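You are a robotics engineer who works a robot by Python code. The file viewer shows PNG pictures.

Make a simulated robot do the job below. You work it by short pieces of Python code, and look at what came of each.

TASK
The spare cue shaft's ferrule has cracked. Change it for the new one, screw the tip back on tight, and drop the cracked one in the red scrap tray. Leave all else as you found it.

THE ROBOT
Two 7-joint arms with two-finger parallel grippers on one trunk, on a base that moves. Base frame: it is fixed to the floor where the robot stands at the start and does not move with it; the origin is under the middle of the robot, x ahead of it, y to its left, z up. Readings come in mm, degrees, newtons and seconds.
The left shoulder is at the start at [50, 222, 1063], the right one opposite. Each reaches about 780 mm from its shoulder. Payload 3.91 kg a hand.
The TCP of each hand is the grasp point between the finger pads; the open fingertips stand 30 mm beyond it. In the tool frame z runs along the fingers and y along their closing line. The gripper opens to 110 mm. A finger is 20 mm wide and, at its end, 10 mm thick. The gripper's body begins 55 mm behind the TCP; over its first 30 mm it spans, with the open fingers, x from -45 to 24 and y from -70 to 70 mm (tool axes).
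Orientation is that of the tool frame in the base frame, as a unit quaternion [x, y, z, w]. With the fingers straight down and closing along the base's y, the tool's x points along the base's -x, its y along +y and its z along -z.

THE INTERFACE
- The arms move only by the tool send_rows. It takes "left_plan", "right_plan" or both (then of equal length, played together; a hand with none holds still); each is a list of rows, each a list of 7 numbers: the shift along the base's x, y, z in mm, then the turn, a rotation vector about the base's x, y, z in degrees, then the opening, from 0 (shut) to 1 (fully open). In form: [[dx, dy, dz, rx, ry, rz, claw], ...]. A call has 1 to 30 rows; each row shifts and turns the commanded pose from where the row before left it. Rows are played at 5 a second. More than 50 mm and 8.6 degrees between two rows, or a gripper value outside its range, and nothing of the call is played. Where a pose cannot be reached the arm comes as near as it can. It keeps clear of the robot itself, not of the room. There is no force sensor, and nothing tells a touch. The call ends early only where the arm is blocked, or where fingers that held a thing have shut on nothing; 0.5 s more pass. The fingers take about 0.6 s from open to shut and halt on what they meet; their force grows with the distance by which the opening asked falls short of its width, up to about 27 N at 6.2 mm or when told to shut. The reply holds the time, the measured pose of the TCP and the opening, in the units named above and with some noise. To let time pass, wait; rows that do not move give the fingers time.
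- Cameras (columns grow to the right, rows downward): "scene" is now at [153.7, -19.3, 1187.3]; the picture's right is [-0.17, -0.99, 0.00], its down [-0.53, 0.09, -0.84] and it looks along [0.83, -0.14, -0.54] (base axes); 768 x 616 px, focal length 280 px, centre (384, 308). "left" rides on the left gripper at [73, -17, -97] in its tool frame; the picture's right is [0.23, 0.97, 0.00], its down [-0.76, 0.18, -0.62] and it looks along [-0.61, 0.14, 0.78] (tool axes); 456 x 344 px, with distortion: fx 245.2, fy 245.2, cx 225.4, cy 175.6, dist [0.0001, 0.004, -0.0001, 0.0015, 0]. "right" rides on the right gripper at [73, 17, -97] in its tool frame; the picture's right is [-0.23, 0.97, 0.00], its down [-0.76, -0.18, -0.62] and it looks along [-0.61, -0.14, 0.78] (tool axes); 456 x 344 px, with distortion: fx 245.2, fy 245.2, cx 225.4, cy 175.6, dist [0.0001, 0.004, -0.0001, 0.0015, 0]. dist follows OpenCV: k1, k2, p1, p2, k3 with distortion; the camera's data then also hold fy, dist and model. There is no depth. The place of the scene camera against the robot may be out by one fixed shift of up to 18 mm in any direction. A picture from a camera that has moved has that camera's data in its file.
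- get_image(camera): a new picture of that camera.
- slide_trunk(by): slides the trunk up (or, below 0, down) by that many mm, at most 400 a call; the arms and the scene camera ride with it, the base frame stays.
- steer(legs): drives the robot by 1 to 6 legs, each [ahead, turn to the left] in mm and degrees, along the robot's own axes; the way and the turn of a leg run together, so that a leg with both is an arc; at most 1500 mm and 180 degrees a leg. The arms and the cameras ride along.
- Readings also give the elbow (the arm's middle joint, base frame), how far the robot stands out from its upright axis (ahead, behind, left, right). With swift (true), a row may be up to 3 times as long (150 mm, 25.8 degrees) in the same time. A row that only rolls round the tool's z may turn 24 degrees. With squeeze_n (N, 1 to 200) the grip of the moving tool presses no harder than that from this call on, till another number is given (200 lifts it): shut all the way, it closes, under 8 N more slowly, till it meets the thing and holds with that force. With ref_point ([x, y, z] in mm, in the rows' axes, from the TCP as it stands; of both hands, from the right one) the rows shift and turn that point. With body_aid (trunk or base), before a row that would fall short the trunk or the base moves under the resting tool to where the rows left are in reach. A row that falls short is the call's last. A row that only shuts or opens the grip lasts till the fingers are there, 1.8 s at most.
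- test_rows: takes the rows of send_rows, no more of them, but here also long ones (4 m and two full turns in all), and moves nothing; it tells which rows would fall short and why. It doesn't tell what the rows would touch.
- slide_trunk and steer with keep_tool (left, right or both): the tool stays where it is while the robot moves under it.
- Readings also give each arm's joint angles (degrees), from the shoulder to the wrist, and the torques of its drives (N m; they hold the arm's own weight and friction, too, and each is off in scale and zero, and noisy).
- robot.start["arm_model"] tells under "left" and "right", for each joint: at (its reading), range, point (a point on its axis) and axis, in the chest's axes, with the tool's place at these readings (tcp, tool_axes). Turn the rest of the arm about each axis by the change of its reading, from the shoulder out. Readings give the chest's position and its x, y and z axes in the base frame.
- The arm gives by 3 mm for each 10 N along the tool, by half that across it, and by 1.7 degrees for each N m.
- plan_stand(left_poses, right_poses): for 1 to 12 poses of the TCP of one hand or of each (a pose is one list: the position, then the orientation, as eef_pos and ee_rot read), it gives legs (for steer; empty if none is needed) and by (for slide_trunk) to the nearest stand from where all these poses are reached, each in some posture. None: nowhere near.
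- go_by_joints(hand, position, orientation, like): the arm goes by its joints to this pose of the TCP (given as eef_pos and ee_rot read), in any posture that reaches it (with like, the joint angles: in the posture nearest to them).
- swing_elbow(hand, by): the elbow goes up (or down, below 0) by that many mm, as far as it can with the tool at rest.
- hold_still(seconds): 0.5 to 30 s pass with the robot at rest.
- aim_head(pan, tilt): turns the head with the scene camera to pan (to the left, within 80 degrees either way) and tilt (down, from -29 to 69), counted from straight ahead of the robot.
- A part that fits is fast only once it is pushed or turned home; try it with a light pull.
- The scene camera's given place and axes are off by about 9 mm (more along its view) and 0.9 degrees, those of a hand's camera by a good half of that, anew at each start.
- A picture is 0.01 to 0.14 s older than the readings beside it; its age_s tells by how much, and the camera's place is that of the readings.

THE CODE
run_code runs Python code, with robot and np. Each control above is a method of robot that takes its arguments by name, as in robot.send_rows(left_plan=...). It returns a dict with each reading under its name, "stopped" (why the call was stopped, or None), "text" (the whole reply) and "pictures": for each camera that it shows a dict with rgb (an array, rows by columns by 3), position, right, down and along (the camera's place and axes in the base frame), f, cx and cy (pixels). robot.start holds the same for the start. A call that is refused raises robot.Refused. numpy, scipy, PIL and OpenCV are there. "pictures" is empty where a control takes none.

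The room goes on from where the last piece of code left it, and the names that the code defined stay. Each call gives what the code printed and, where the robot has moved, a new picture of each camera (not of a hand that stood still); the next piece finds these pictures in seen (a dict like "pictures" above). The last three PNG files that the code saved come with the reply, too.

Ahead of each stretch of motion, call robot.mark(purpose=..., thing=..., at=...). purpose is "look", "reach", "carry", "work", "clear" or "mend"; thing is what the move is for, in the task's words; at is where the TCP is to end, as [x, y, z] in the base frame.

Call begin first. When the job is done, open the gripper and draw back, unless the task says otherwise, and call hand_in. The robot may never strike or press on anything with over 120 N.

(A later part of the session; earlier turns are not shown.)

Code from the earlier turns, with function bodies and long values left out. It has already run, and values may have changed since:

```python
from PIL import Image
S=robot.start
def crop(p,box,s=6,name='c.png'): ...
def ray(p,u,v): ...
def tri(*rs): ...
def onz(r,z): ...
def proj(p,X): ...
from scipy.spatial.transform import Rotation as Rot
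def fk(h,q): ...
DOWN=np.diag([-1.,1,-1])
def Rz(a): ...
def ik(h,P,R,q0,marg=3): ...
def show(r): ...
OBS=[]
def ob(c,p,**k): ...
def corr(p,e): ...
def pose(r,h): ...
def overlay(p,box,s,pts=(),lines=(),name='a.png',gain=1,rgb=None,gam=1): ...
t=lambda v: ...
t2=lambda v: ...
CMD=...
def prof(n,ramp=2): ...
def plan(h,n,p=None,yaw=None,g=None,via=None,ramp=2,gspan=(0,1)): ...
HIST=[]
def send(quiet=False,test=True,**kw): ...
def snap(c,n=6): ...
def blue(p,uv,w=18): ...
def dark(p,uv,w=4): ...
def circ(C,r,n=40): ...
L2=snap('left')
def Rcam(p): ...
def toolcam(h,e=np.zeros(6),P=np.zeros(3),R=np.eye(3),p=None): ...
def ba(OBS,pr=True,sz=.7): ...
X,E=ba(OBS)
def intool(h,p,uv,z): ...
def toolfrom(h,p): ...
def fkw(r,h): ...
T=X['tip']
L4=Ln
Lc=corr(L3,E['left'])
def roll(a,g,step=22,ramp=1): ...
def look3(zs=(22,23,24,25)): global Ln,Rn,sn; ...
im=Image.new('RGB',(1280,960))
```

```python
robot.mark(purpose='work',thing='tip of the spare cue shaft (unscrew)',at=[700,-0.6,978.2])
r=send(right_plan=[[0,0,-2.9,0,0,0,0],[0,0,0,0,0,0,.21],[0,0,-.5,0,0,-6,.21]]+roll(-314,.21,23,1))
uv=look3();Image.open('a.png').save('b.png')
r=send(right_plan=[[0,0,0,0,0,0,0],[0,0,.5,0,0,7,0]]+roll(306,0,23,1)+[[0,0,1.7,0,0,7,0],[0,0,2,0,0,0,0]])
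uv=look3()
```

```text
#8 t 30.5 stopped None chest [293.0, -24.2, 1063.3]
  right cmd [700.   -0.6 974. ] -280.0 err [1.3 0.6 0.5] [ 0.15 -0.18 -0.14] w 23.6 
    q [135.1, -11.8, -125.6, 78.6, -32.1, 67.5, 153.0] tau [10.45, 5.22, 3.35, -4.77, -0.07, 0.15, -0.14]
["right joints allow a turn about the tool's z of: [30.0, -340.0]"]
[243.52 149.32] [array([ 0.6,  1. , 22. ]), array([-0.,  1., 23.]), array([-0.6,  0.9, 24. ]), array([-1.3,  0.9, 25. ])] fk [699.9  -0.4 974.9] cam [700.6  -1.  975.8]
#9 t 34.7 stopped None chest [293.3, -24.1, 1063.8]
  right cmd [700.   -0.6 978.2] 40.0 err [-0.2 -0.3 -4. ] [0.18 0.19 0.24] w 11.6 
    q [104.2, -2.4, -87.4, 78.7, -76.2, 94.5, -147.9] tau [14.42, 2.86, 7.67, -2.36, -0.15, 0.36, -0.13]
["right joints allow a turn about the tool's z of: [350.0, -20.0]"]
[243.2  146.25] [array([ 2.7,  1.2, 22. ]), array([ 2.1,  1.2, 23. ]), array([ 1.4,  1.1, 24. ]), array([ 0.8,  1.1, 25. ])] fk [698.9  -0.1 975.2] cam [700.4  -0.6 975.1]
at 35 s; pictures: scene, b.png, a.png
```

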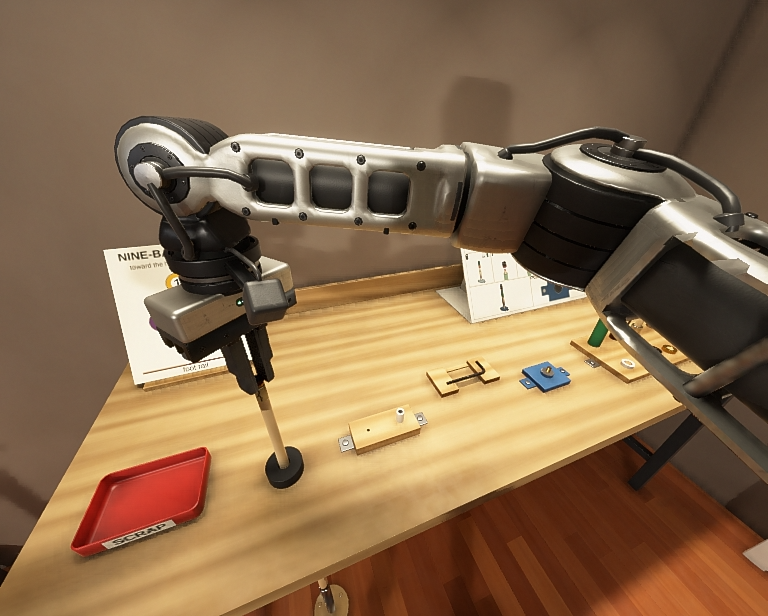

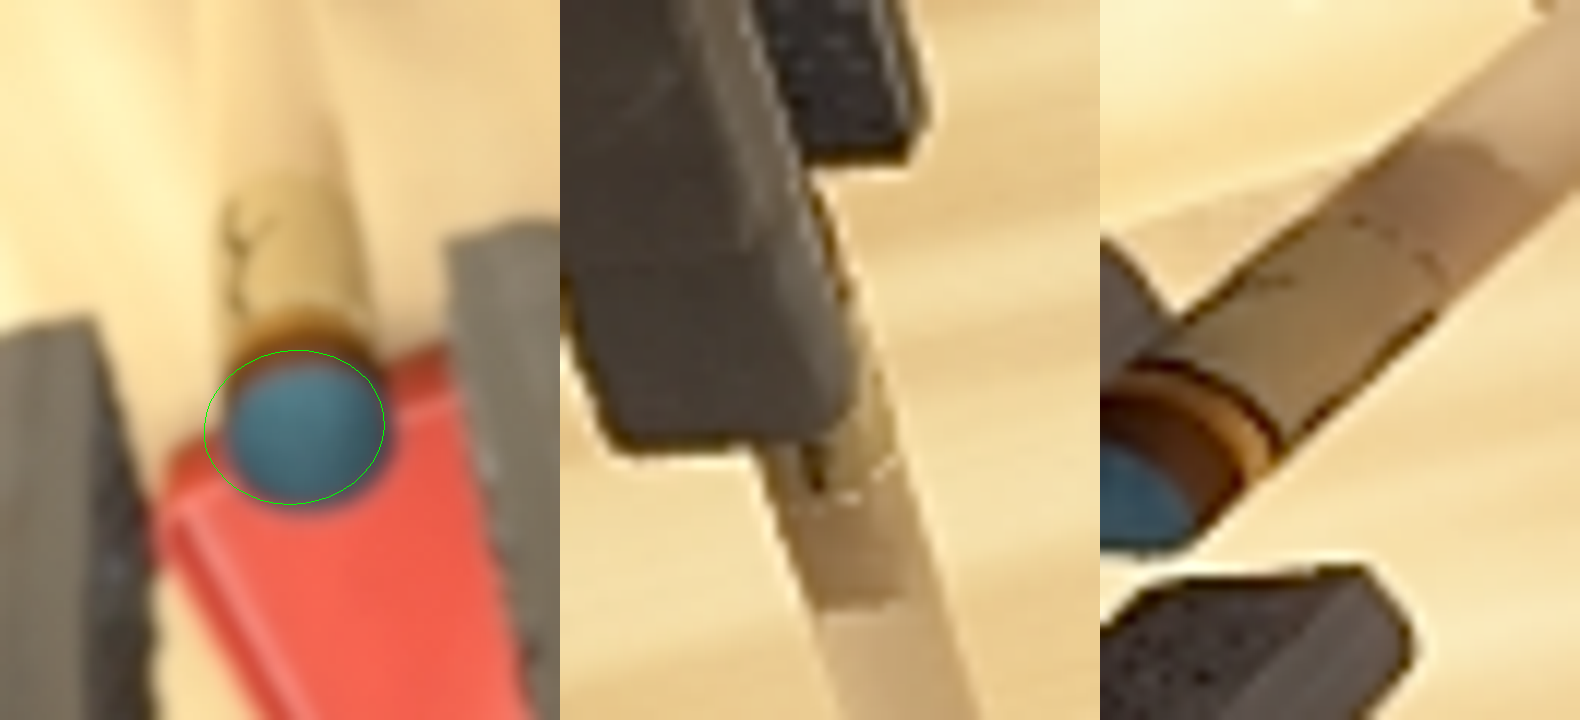

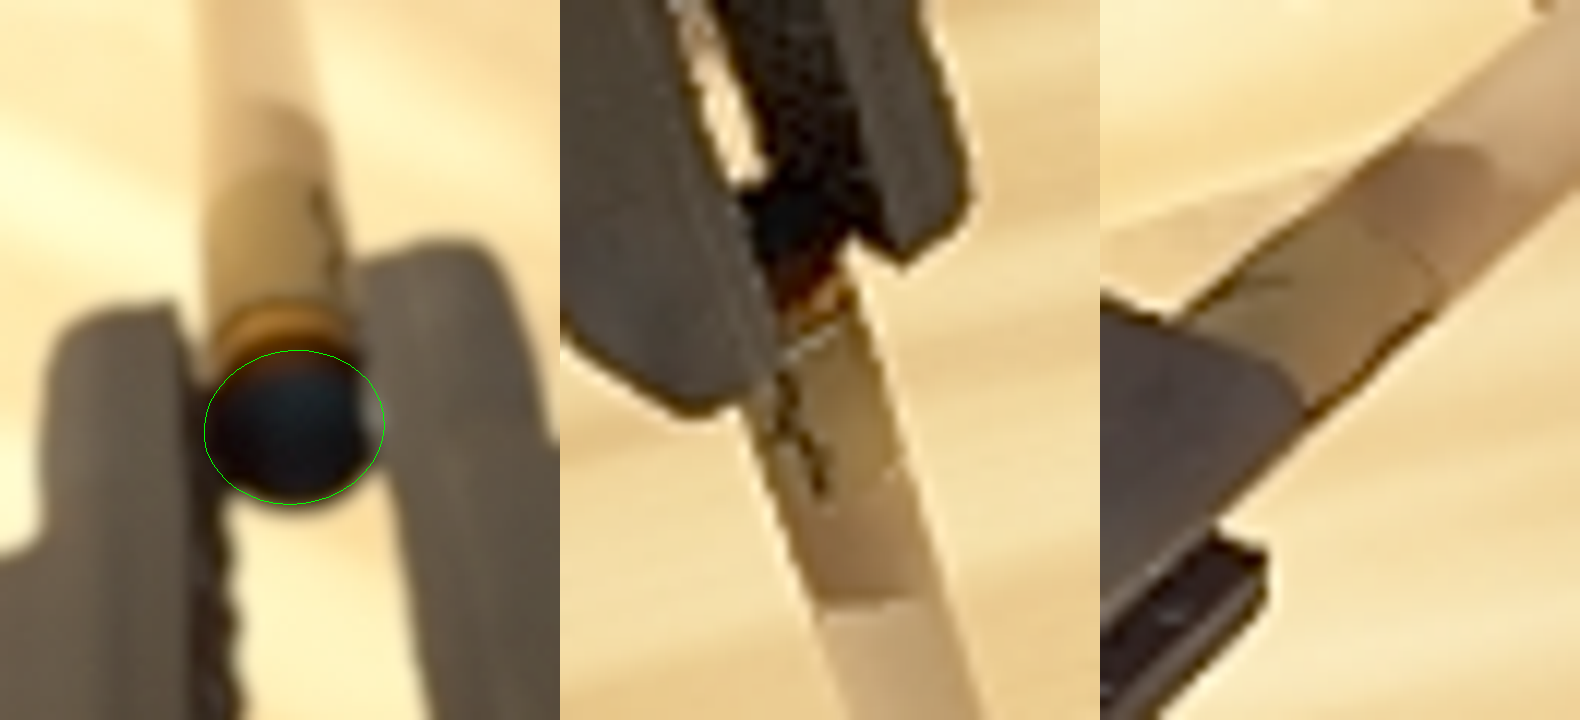

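```python
robot.mark(purpose='work',thing='tip of the spare cue shaft (unscrew)',at=[700,-0.6,974.2])
r=send(right_plan=[[0,0,-3.2,0,0,0,0],[0,0,0,0,0,0,.21],[-.2,0,-.8,0,0,-6,.21]]+roll(-314,.21,23,1))
uv=look3()
from scipy.ndimage import map_coordinates
def profile(rgb,cam,zs,r=6.5,half=30):
    a0=np.arctan2(*(cam['position']-T)[1::-1]);out=[]
    for z in zs:
        uvs=np.array([proj(cam,[T[0]+r*np.cos(a),T[1]+r*np.sin(a),z]) for a in a0+np.radians(np.linspace(-half,half,9))])-.5
        out.append([map_coordinates(rgb[...,c].astype(float),[uvs[:,1],uvs[:,0]],order=1).mean() for c in range(3)])
    return np.array(out)
zs=np.arange(915,958,.1)
def edges(p):
    pr=profile(p['rgb'],Lc,zs);b=pr[:,2]-pr[:,0];i=np.nonzero((b[:-1]<-5)&(b[1:]>=-5))[0]
    return zs[i].round(1)
Ls=[L4,HIST[6]['pics'][2],HIST[8]['pics'][2],Ln]
print([edges(p) for p in Ls],[np.round(dark(p,(17,133)),2) for p in Ls])
im=Image.new('RGB',(1600,720))
for i,p in enumerate(Ls): im.paste(overlay(Lc,(0,145,25,190),16,lines=[circ(T-[0,0,dz],6.5) for dz in (0,8)],name=None,gam=.7,rgb=p['rgb']),(400*i,0))
im.save('b.png')
```

```text
#10 t 38.9 stopped None chest [293.1, -24.2, 1063.5]
  right cmd [699.8  -0.6 974.2] -280.0 err [ 0.6 -1.4 -0.2] [ 0.16 -0.01  0.02] w 23.3 
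    q [134.3, -11.2, -124.6, 79.0, -33.6, 67.8, 153.9] tau [11.13, 4.55, 2.94, -4.42, 0.01, -0.01, -0.06]
["right joints allow a turn about the tool's z of: [30.0, -340.0]"]
[242.01 151.71] [array([-0.8, -0.1, 22. ]), array([-1.4, -0.2, 23. ]), array([-2.1, -0.2, 24. ]), array([-2.7, -0.3, 25. ])] fk [698.6  -0.7 973.6] cam [699.8   0.  975.1]
[array([950.5]), array([951.2]), array([952.]), array([952.6])] [array([ 16.69, 133.14]), array([ 16.69, 133.13]), array([ 16.71, 133.24]), array([ 16.62, 133.14])]
at 39 s; pictures: scene, right, a.png, b.png
```

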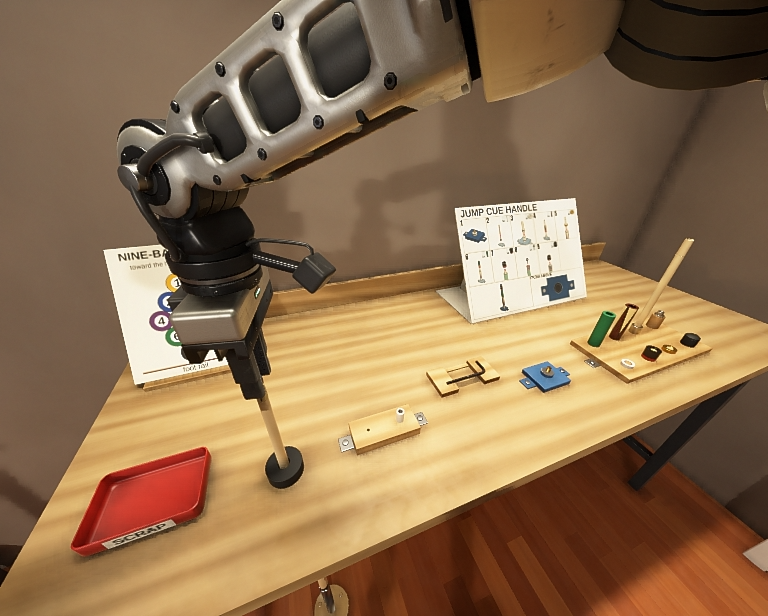

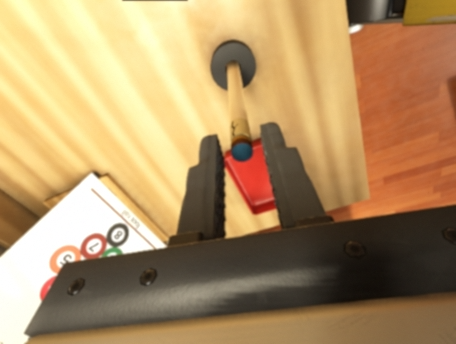

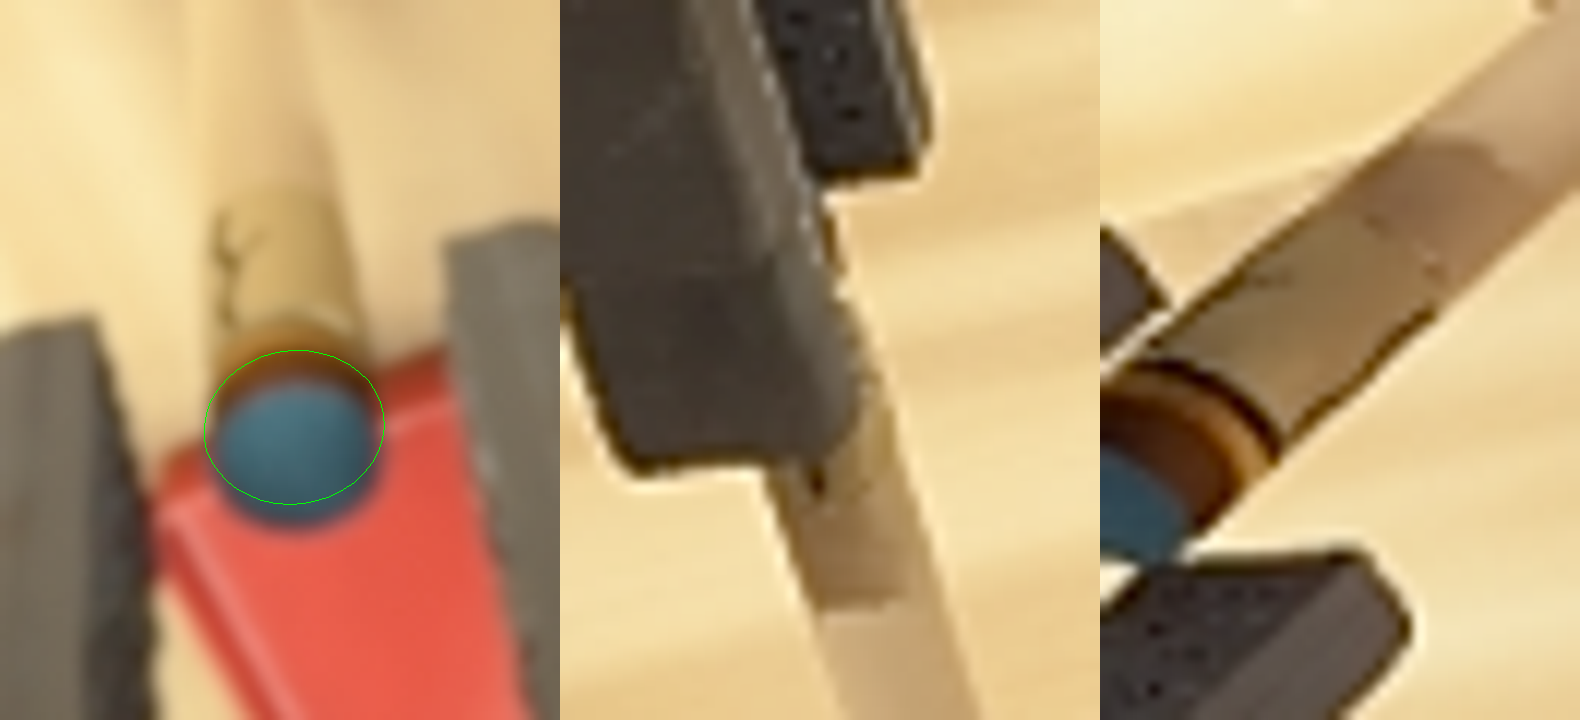

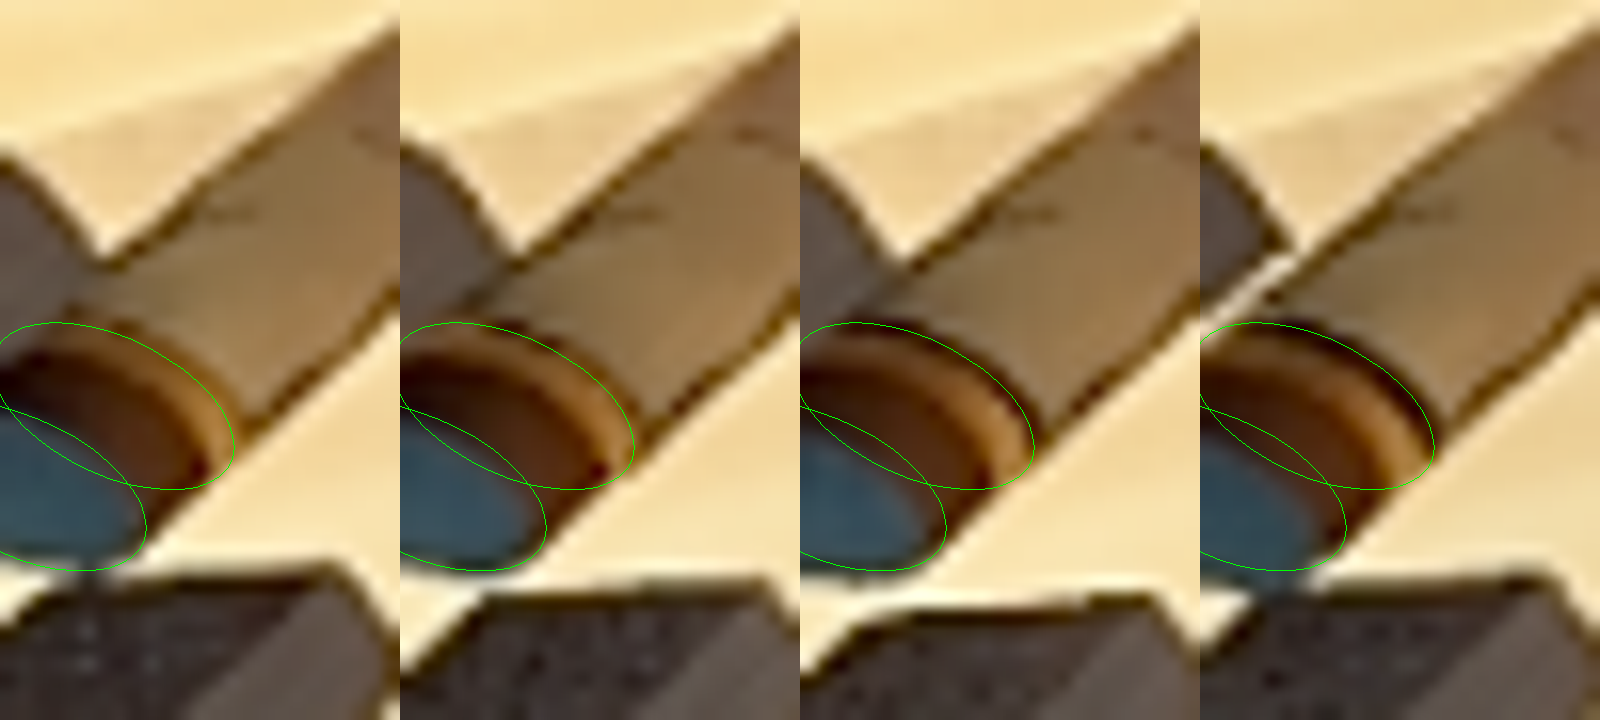

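```python
robot.mark(purpose='work',thing='tip of the spare cue shaft (unscrew)',at=[700,-0.4,978.6])
r=send(right_plan=[[.1,.2,.2,0,0,0,.16],[0,0,0,0,0,0,0],[0,0,.5,0,0,7,0]]+roll(306,0,23,1)+[[0,0,1.7,0,0,7,0],[0,0,2,0,0,0,0]])
uv=look3()
```

```text
#11 t 43.7 stopped None chest [293.1, -24.1, 1063.2]
  right cmd [699.9  -0.4 978.6] 40.0 err [ 1.  -0.5 -3.2] [-0.01  0.36  0.35] w 11.2 
    q [104.5, -2.5, -87.5, 78.3, -75.9, 94.8, -148.4] tau [14.85, 3.27, 7.21, -2.9, -0.57, 0.16, -0.1]
["right joints allow a turn about the tool's z of: [350.0, -20.0]"]
[242.45 147.14] [array([ 2.2,  0.7, 22. ]), array([ 1.6,  0.6, 23. ]), array([ 0.9,  0.6, 24. ]), array([ 0.3,  0.5, 25. ])] fk [699.4  -0.9 976.4] cam [699.4  -2.  975.1]
at 44 s; pictures: scene, right, a.png
```

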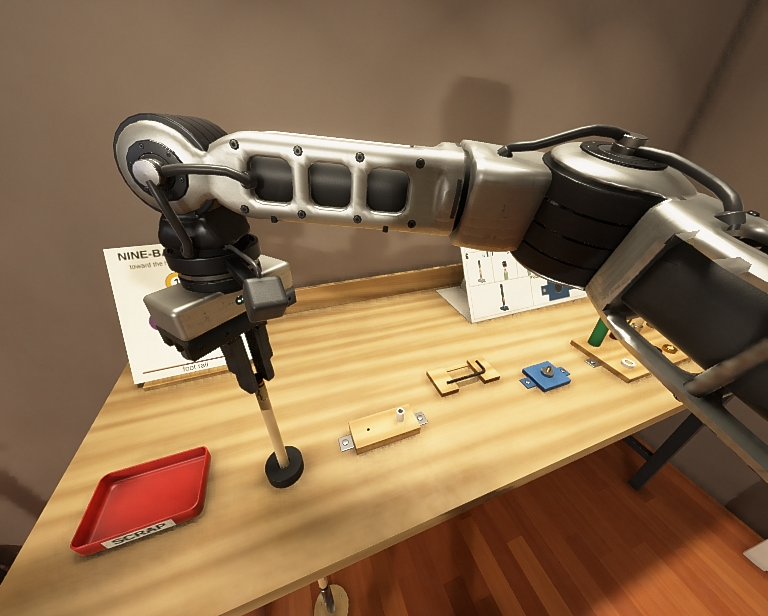

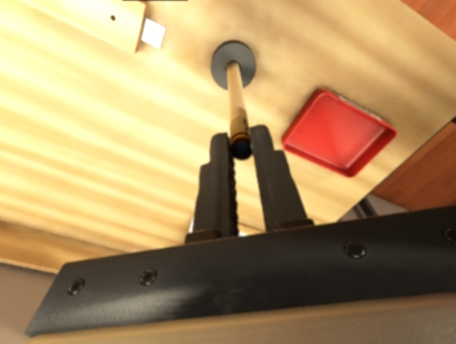

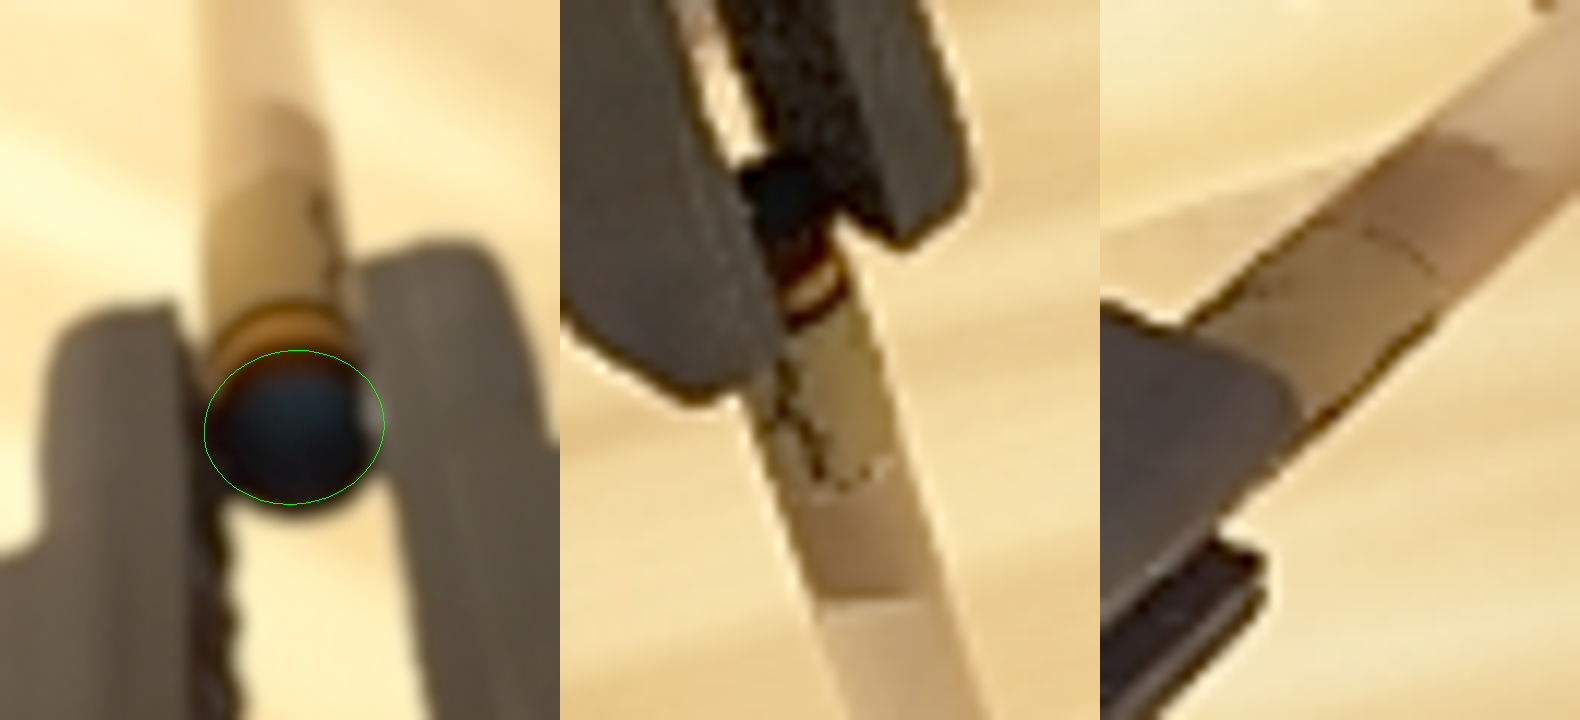

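```python
robot.mark(purpose='work',thing='tip of the spare cue shaft (unscrew)',at=[700,-0.4,979.3])
def unscrew_stroke():
    r=send(right_plan=[[0,0,-3,0,0,0,0],[0,0,0,0,0,0,.21],[0,0,-.5,0,0,-6,.21]]+roll(-314,.21,23,1))
    uv=look3();Image.open('a.png').save('b.png');print('top',edges(Ln))
    r=send(right_plan=[[0,0,0,0,0,0,0],[0,0,.5,0,0,7,0]]+roll(306,0,23,1)+[[0,0,1.7,0,0,7,0],[0,0,2,0,0,0,0]])
    uv=look3()
unscrew_stroke()
```

```text
#12 t 48.0 stopped None chest [293.9, -25.3, 1062.6]
  right cmd [699.9  -0.4 975.1] -280.0 err [ 1.1 -0.9 -0. ] [-0.01 -0.16  0.18] w 23.6 
    q [133.8, -10.9, -123.9, 78.6, -34.5, 68.6, 154.1] tau [10.94, 5.48, 3.0, -3.97, -0.11, 0.01, -0.06]
["right joints allow a turn about the tool's z of: [30.0, -340.0]"]
[243.13 150.77] [array([-0.3,  0.6, 22. ]), array([-0.9,  0.6, 23. ]), array([-1.6,  0.5, 24. ]), array([-2.2,  0.4, 25. ])] fk [700.3  -2.  974.3] cam [700.8  -0.7 976.1]
top [953.2]
#13 t 52.3 stopped None chest [293.6, -25.4, 1062.1]
  right cmd [699.9  -0.4 979.3] 40.0 err [ 1.  -0.7 -3.5] [-0.05  0.47  0.6 ] w 11.5 
    q [103.9, -2.5, -86.7, 78.2, -76.5, 95.5, -148.5] tau [15.69, 3.42, 7.99, -2.73, -0.71, 0.32, -0.15]
["right joints allow a turn about the tool's z of: [350.0, -20.0]"]
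[242.34 147.31] [array([ 2.1,  0.6, 22. ]), array([ 1.5,  0.6, 23. ]), array([ 0.8,  0.5, 24. ]), array([ 0.2,  0.4, 25. ])] fk [699.9  -2.5 975.7] cam [700.9  -1.1 976. ]
at 52 s; pictures: scene, b.png, a.png
```

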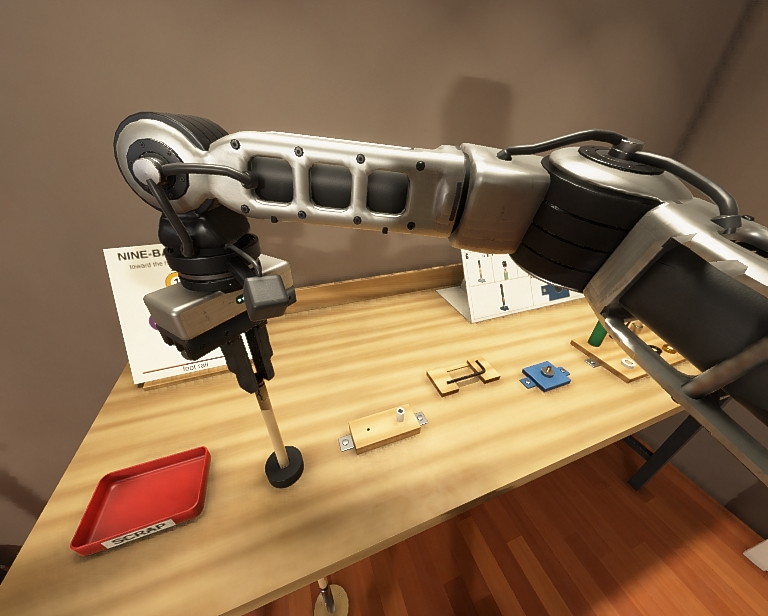

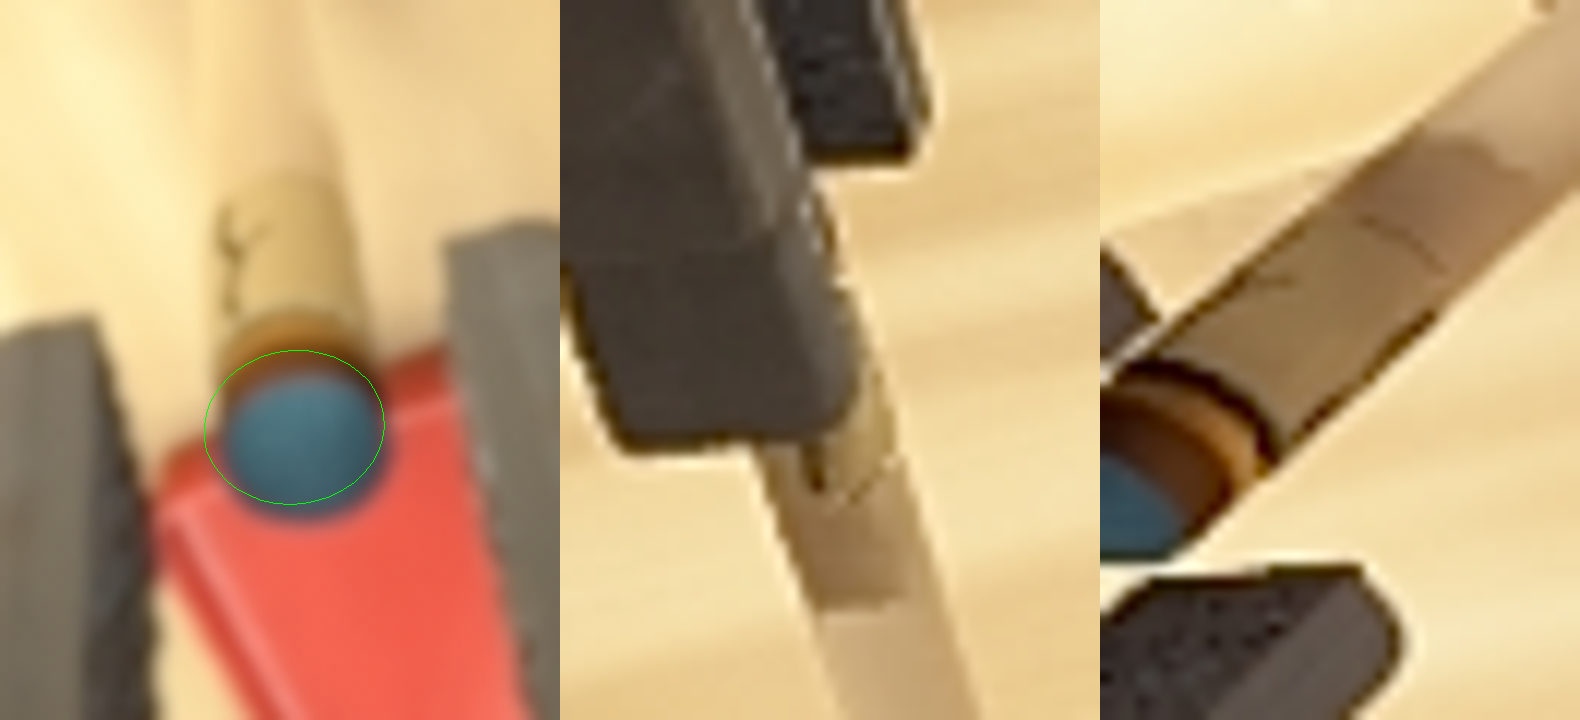

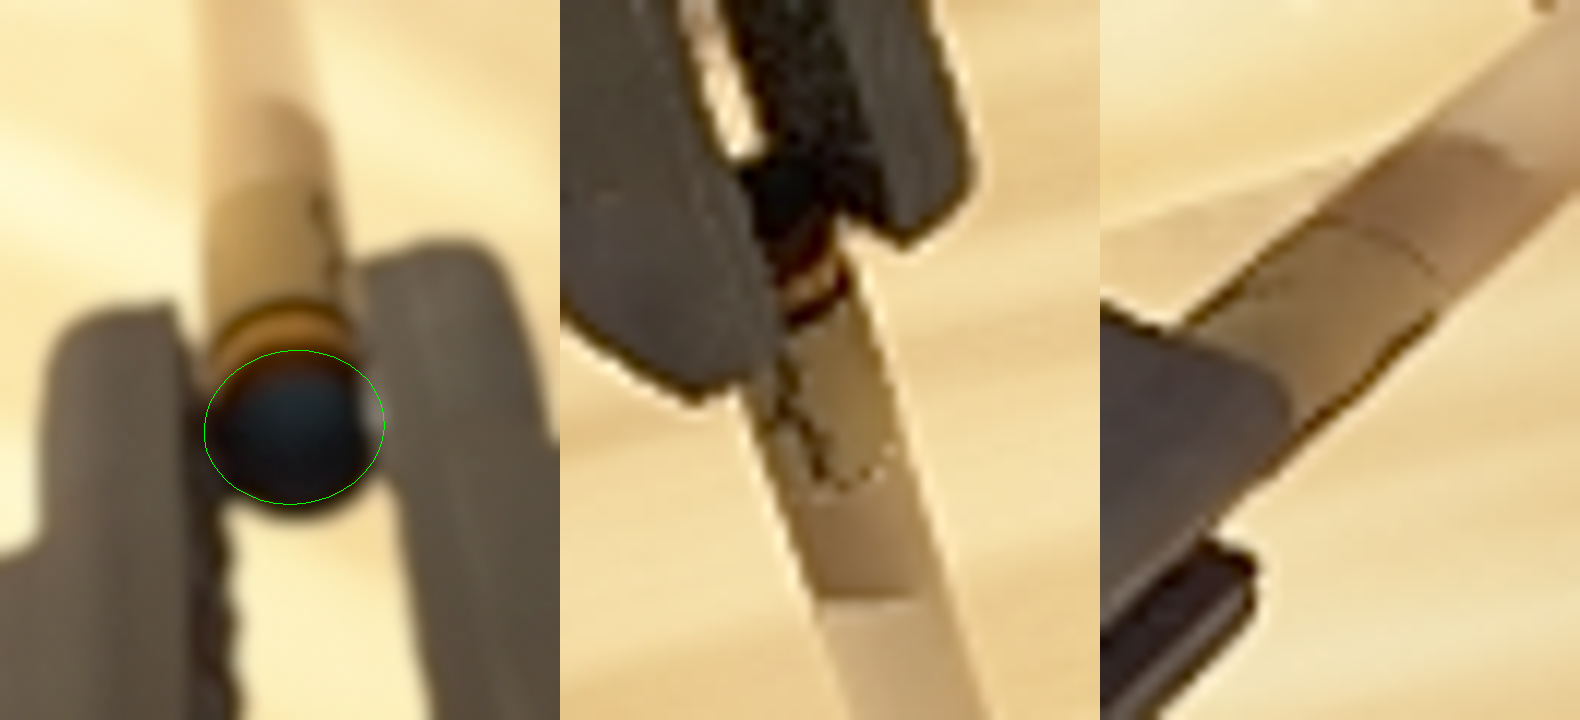

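```python
robot.mark(purpose='work',thing='tip of the spare cue shaft (unscrew)',at=[700,-0.4,980])
unscrew_stroke()
```

```text
#14 t 56.4 stopped None chest [293.4, -25.5, 1063.1]
  right cmd [699.9  -0.4 975.8] -280.0 err [ 0.3 -0.2  0.4] [ 0.06 -0.25 -0.14] w 23.7 
    q [133.1, -10.4, -122.7, 78.6, -36.0, 69.0, 155.5] tau [10.71, 5.37, 3.46, -4.09, -0.13, 0.08, -0.18]
["right joints allow a turn about the tool's z of: [30.0, -340.0]"]
[242.58 148.69] [array([ 1.2,  0.6, 22. ]), array([ 0.5,  0.5, 23. ]), array([-0.1,  0.5, 24. ]), array([-0.7,  0.4, 25. ])] fk [699.7  -0.9 975.8] cam [699.9  -0.1 975.8]
top [953.8]
#15 t 60.9 stopped None chest [293.4, -25.5, 1063.6]
  right cmd [699.9  -0.4 980. ] 40.0 err [ 0.6 -1.9  0.8] [-0.19  0.18  0.24] w 11.6 
    q [104.0, -2.6, -86.1, 78.1, -76.9, 96.0, -148.1] tau [12.65, 1.88, 5.77, -1.38, -0.05, 0.15, -0.08]
["right joints allow a turn about the tool's z of: [350.0, -20.0]"]
[242.86 146.26] [array([ 2.7,  1. , 22. ]), array([ 2.1,  1. , 23. ]), array([ 1.5,  0.9, 24. ]), array([ 0.9,  0.9, 25. ])] fk [700.1  -2.2 981. ] cam [700.4   0.6 981.3]
at 61 s; pictures: scene, right, b.png, a.png
```

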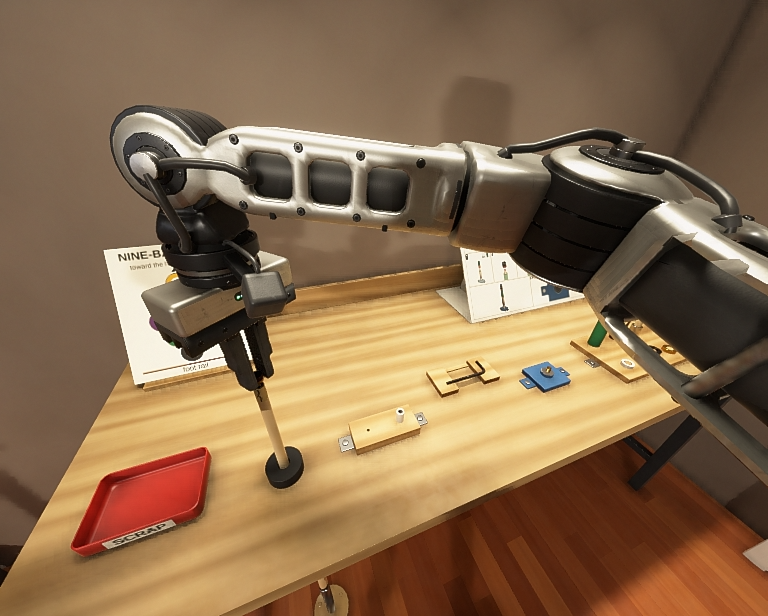

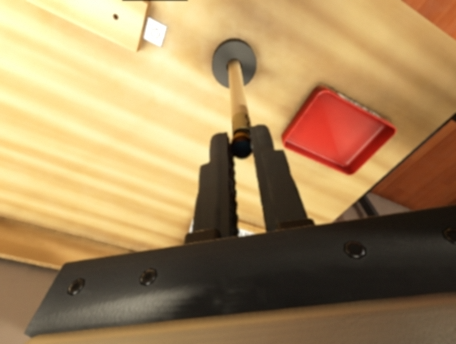

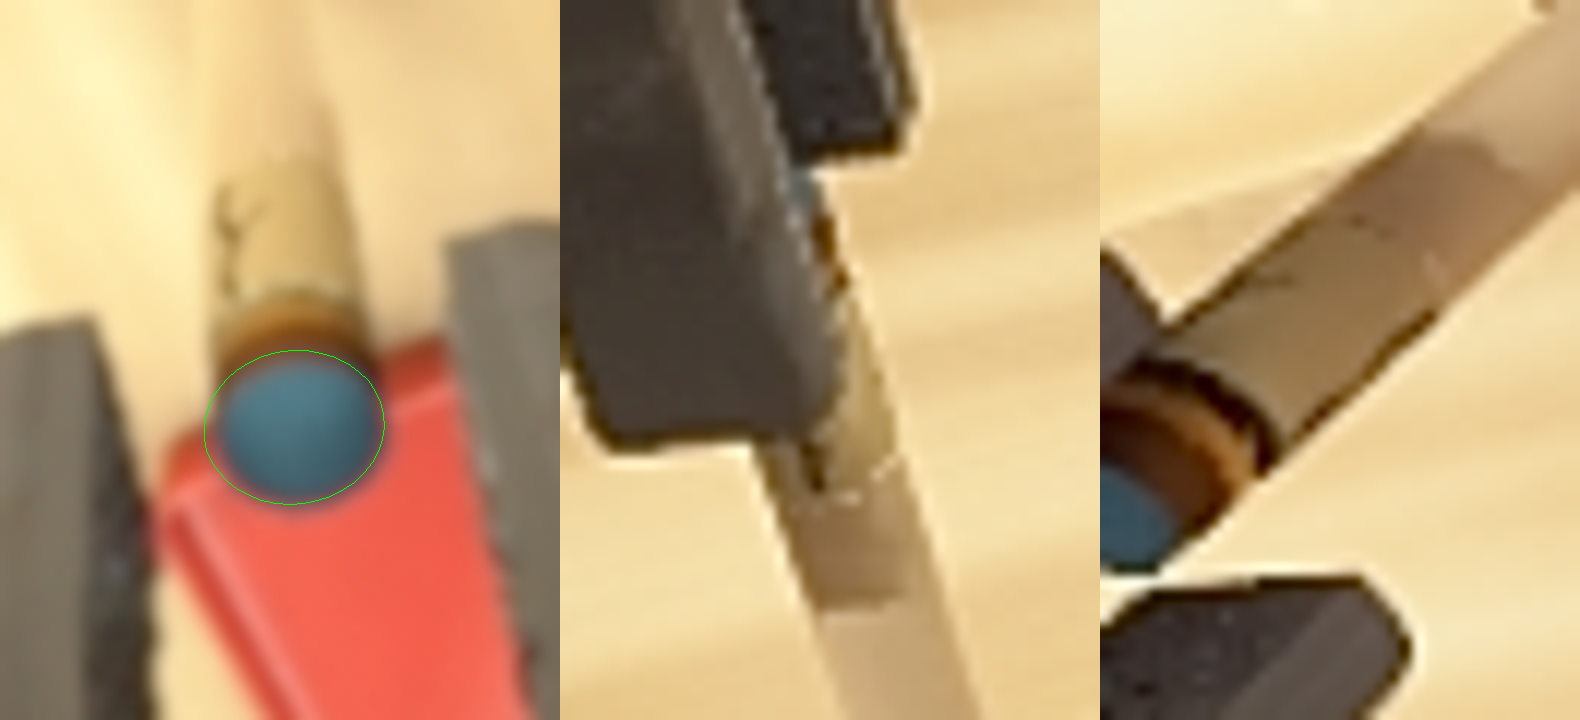

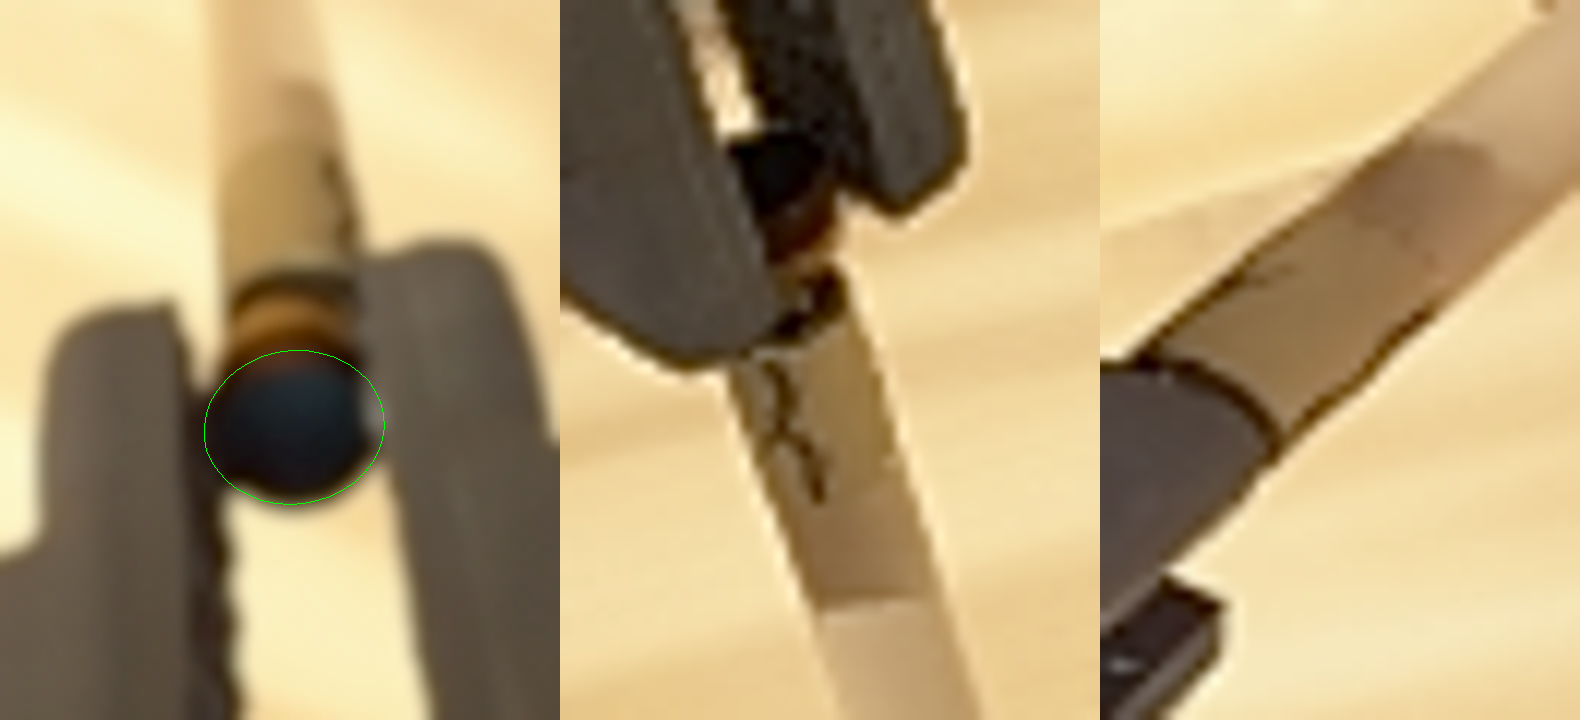

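```python
CH=np.array([293.4,-24.4,1063.1]);RB=Rz(-9.7)
def dik(h,q,P,yaw,dz=0,n=40):
    q=np.array(q,float);p0,R0_,_=fk(h,q);Pt=RB.T@(np.array(P)-CH-[0,0,dz]);Rt=RB.T@Rz(yaw)@DOWN;rv=Rot.from_matrix(Rt@R0_.T).as_rotvec()
    for s in list(np.linspace(0,1,n))+[1,1]:
        p,R,_=fk(h,q);e=np.r_[p0+(Pt-p0)*s-p,Rot.from_matrix(Rot.from_rotvec(rv*s).as_matrix()@R0_@R.T).as_rotvec()*300];J=[]
        for i in range(7):
            d=np.zeros(7);d[i]=.01;p2,R2_,_=fk(h,q+d);J.append(np.r_[p2-p,Rot.from_matrix(R2_@R.T).as_rotvec()*300]/.01)
        q=q+np.linalg.pinv(np.array(J).T)@e
    pts=fk(h,q)[2];return q.round(1),(CH+[0,0,dz]+RB@pts[3]).round(),(CH+[0,0,dz]+RB@pts[5]).round()
print(dik('left',S['left_joint angles'],[689,220,1041],-28),HIST[-1]['left_joint angles'],HIST[-1]['left_elbow'])
print(dik('right',HIST[2]['right_joint angles'],[700,0,974],-190),HIST[3]['right_joint angles'])
for yaw in (-50,-28):
  for dz in (0,80):
    q=HIST[-1]['left_joint angles'];print(yaw,dz)
    for P in ([700,0,960],[716,-152,1000],[716,-152,818],[716,-188,818]):
        o=dik('left',q,P,yaw,dz);q=o[0];print('  ',P,o)
print(dik('right',HIST[-1]['right_joint angles'],[640,-380,1040],20))
print(np.mean([r_['left_eef_pos'] for r_ in HIST],0),np.std([r_['left_eef_pos'] for r_ in HIST],0),np.mean([np.degrees(Rot.from_matrix(pose(r_,'left')[1]@(Rz(-28)@DOWN).T).as_rotvec()) for r_ in HIST],0))
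```

```text
(array([ 101.2,   68.4,  -68.5,  113.9,  -71.8,  116.9, -147.6]), array([ 547.,  431., 1095.]), array([ 689.,  220., 1231.])) [115.8, 69.5, -85.8, 114.2, -69.3, 111.7, -149.0] [532.2, 435.8, 1119.0]
(array([ 124.4,   -6.2, -112.2,   78.5,  -49.9,   75.6,   72.7]), array([ 557., -244., 1223.]), array([ 700.,   -0., 1164.])) [124.0, -6.0, -111.6, 78.5, -50.7, 76.0, 73.0]
-50 0
   [700, 0, 960] (array([ 104.4,   32.4,  -90.3,  107.1,  -76.2,   93.4, -145.3]), array([ 654.,  284., 1128.]), array([ 700.,   -0., 1150.]))
   [716, -152, 1000] (array([ 107.2,    1.9,  -88.7,   73.5,  -74. ,   96.6, -147.6]), array([ 659.,  128., 1152.]), array([ 716., -152., 1190.]))
   [716, -152, 818] (array([  90.3,    2.3, -101.1,   78.2,  -87.4,   79.2, -144.7]), array([ 673.,  128., 1061.]), array([ 716., -152., 1008.]))
   [716, -188, 818] (array([  89.5,   -5. , -100.5,   68.8,  -86.7,   80. , -146.7]), array([ 663.,   91., 1057.]), array([ 716., -188., 1008.]))
-50 80
   [700, 0, 960] (array([  96.1,   32.9,  -95.8,  109.6,  -86. ,   86. , -144. ]), array([ 660.,  285., 1169.]), array([ 700.,   -0., 1150.]))
   [716, -152, 1000] (array([  98.5,    3.2,  -92.1,   78.5,  -81.3,   90.1, -145.2]), array([ 670.,  133., 1187.]), array([ 716., -152., 1190.]))
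   [716, -152, 818] (array([  81. ,    0.4, -104.5,   72.7,  -94.5,   73.5, -146.2]), array([ 666.,  120., 1091.]), array([ 716., -152., 1008.]))
   [716, -188, 818] (array([  79.8,   -7.1, -103.7,   62.8,  -93.5,   74.4, -148.7]), array([ 654.,   83., 1087.]), array([ 716., -188., 1008.]))
-28 0
   [700, 0, 960] (array([ 105.6,   32.4,  -91.8,  107.1,  -75.5,   92.4, -123.5]), array([ 653.,  284., 1133.]), array([ 700.,   -0., 1150.]))
   [716, -152, 1000] (array([ 108. ,    1.9,  -89.8,   73.5,  -72.9,   95.8, -125.9]), array([ 658.,  129., 1155.]), array([ 716., -152., 1190.]))
   [716, -152, 818] (array([  91.2,    2.1, -102.2,   78.2,  -86.3,   78.3, -122.8]), array([ 673.,  128., 1065.]), array([ 716., -152., 1008.]))
   [716, -188, 818] (array([  90.2,   -5.2, -101.6,   68.8,  -85.5,   79.2, -124.8]), array([ 663.,   91., 1060.]), array([ 716., -188., 1008.]))
-28 80
   [700, 0, 960] (array([  96.9,   32.8,  -96.8,  109.6,  -85.5,   85.2, -122. ]), array([ 660.,  285., 1172.]), array([ 700.,   -0., 1150.]))
   [716, -152, 1000] (array([  99.1,    3.1,  -92.9,   78.5,  -80.6,   89.5, -123.3]), array([ 670.,  133., 1189.]), array([ 716., -152., 1190.]))
   [716, -152, 818] (array([  81.5,    0.3, -105.3,   72.7,  -93.8,   72.9, -124.2]), array([ 667.,  119., 1094.]), array([ 716., -152., 1008.]))
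   [716, -188, 818] (array([  80.3,   -7.2, -104.5,   62.8,  -92.7,   73.9, -126.7]), array([ 654.,   82., 1089.]), array([ 716., -188., 1008.]))
(array([ 109.1,   60.4,  -81.9,  103.1,  -74.3,  111.5, -163.3]), array([ 415., -523., 1119.]), array([ 640., -380., 1230.]))
[ 688.3625  219.525  1041.7625] [0.1615356  0.10897247 0.13169567] [ 0.16697148 -0.27788721  0.44875174]
at 61 s; pictures: none, as the robot has not moved
```

```python
robot.mark(purpose='carry',thing='tip (lift it off and hold it aside)',at=[640,-380,1040])
def chain(h,segs):
    sv=dict(CMD[h]);rows=[]
    for s_ in segs:
        rw=plan(h,**s_);a=np.array(rw);CMD[h]=dict(p=CMD[h]['p']+a[:,:3].sum(0),yaw=CMD[h]['yaw']+a[:,5].sum(),g=a[-1,6]);rows+=rw
    CMD[h]=sv;return rows
def after(h,rows,**k):
    sv=dict(CMD[h]);a=np.array(rows);CMD[h]=dict(p=CMD[h]['p']+a[:,:3].sum(0),yaw=CMD[h]['yaw']+a[:,5].sum(),g=a[-1,6]);o=rows+plan(h,**k);CMD[h]=sv;return o
r=send(right_plan=[[0,0,d,0,0,0,0] for d in (3,6,9,8,4)])
uv=look3();print(r['right_width'])
```

```text
#16 t 62.4 stopped None chest [293.5, -25.5, 1063.6]
  right cmd [ 699.9   -0.4 1010. ] 40.0 err [0.2 1.5 0.3] [-0.19  0.18  0.24] w 11.6 
    q [106.7, -3.5, -83.8, 75.4, -74.9, 98.9, -148.9] tau [12.32, 1.83, 5.65, -1.71, -0.08, 0.2, -0.16]
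["right joints allow a turn about the tool's z of: [350.0, -20.0]"]
[242.95 146.05] [array([ 2.8,  1.1, 22. ]), array([ 2.2,  1. , 23. ]), array([ 1.6,  1. , 24. ]), array([ 1. ,  0.9, 25. ])] fk [ 699.5   -0.3 1010.6] cam [ 699.8    0.1 1010.5]
11.6
at 62 s; pictures: scene, right, a.png
```

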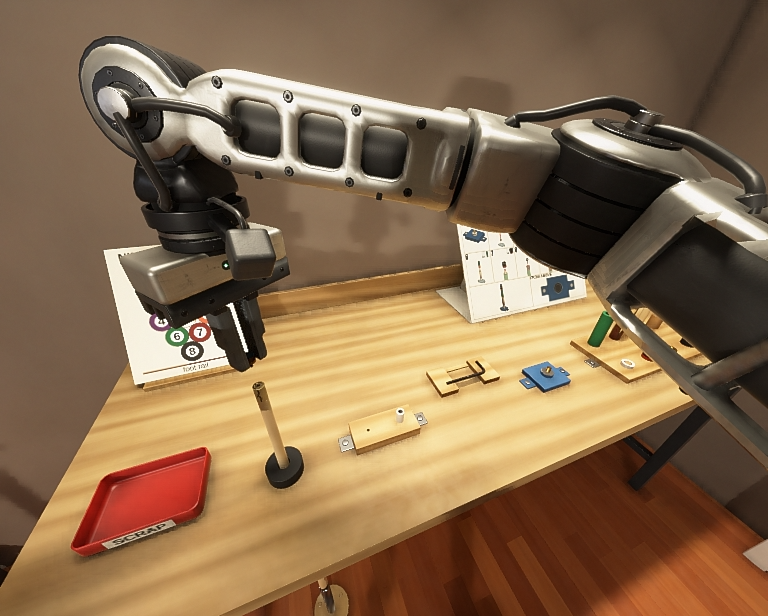

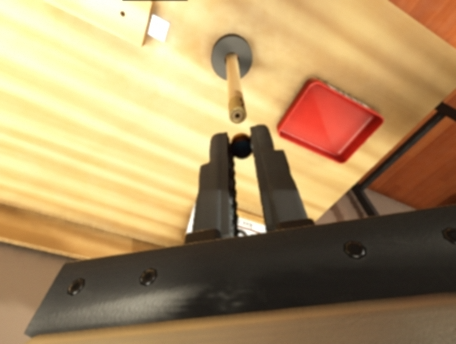

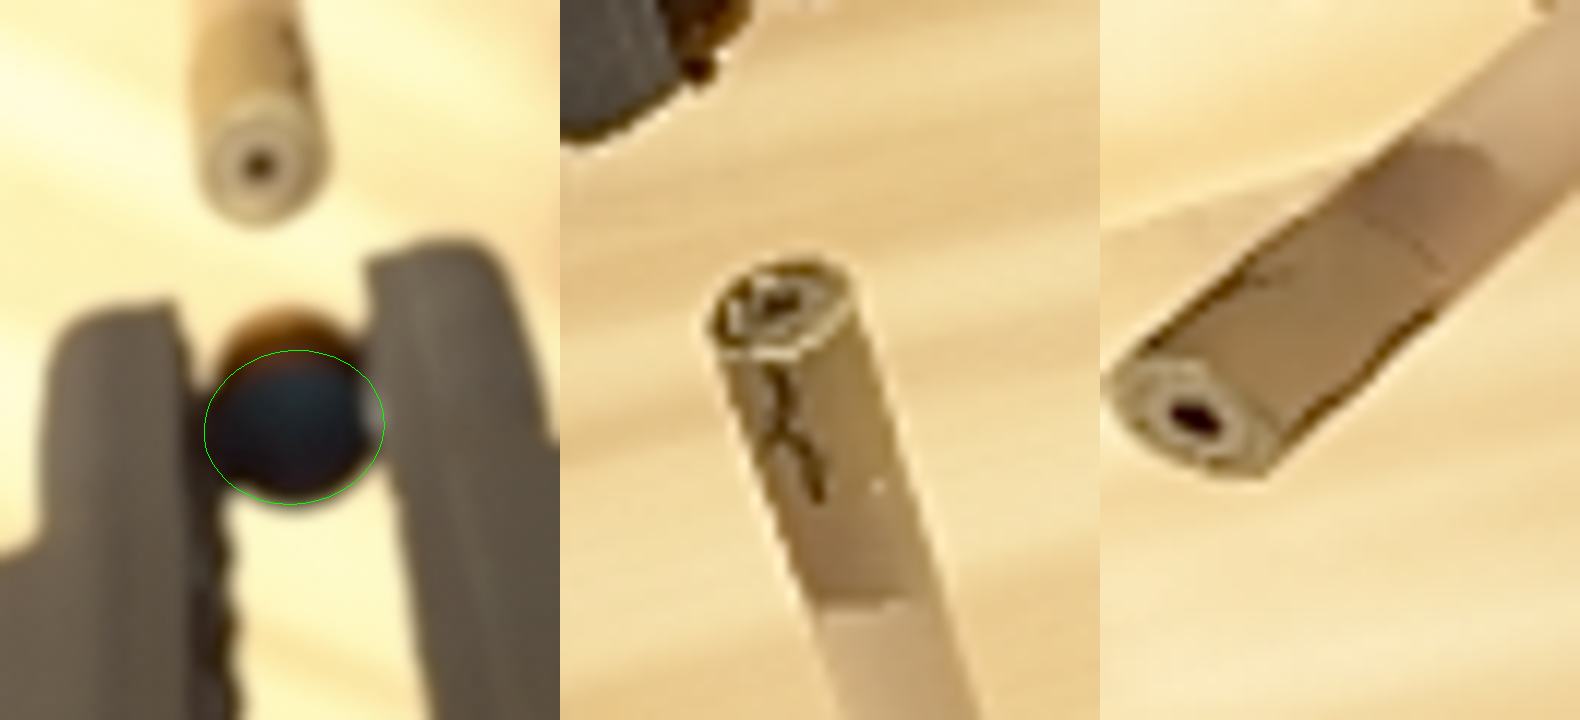

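```python
R5,s5,L5=Rn,sn,Ln
ob('right',R5,top=dark(R5,(205+259/8,95+165/8),4),hole=dark(R5,(122,14)))
ob('scene',s5,top=(240+(782-560)/12,360+305/12),hole=dark(s5,(368,429)))
ob('left',L2,top=dark(L5,(91/12,135+418/12),4))
print(OBS[-1][3:],OBS[-5][3:])
robot.mark(purpose='reach',thing='cracked ferrule (the right hand holds the tip aside)',at=[700,0,960])
rp=plan('right',14,[640,-380,1040],10,0)+[[0,0,0,0,0,0,0]]*1
lp=[[0,0,0,0,0,0,.3]]*3+plan('left',12,[701,2,1005],-50,.25,via=[[700,30,1040]])
print(robot.test_rows(left_plan=lp,right_plan=rp)['text'])
r=send(left_plan=lp,right_plan=rp);print(r['left_elbow'],r['right_elbow'])
L6=snap('left');s6=snap('scene')
Lc6=corr(L6,E['left'])
overlay(Lc6,(150,20,290,170),7,lines=[circ(T-[0,0,8],6.5),circ(X['collar'],25)],name='a.png',gam=.7)
```

```text
(np.float64(8.097447189669328), np.float64(170.12812569978354)) (np.float64(237.538748637088), np.float64(115.84462802985826))
every row is in reach
#17 t 65.9 stopped None chest [293.1, -24.0, 1063.7]
  left cmd [ 701.    2. 1005.] -50.0 err [-1.   0.6  0.1] [ 0.2   0.16 -0.05] w 26.9 
    q [109.7, 31.7, -88.4, 103.9, -70.7, 97.7, -146.7] tau [11.57, -0.96, 6.83, -2.03, 0.09, 0.03, 0.0]
  right cmd [ 640. -380. 1040.] 10.0 err [1.  2.  0.1] [-0.13  0.22  0.21] w 11.6 
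    q [110.3, 60.2, -83.4, 103.2, -73.9, 111.0, -153.4] tau [9.42, -2.39, 5.34, -0.89, -0.1, 0.09, -0.1]
["left joints allow a turn about the tool's z of: [30.0, -350.0]", "right joints allow a turn about the tool's z of: [330.0, -20.0]"]
[648.0, 283.8, 1153.6] [418.1, -523.9, 1123.3]
at 66 s; pictures: scene, right, left, a.png
```

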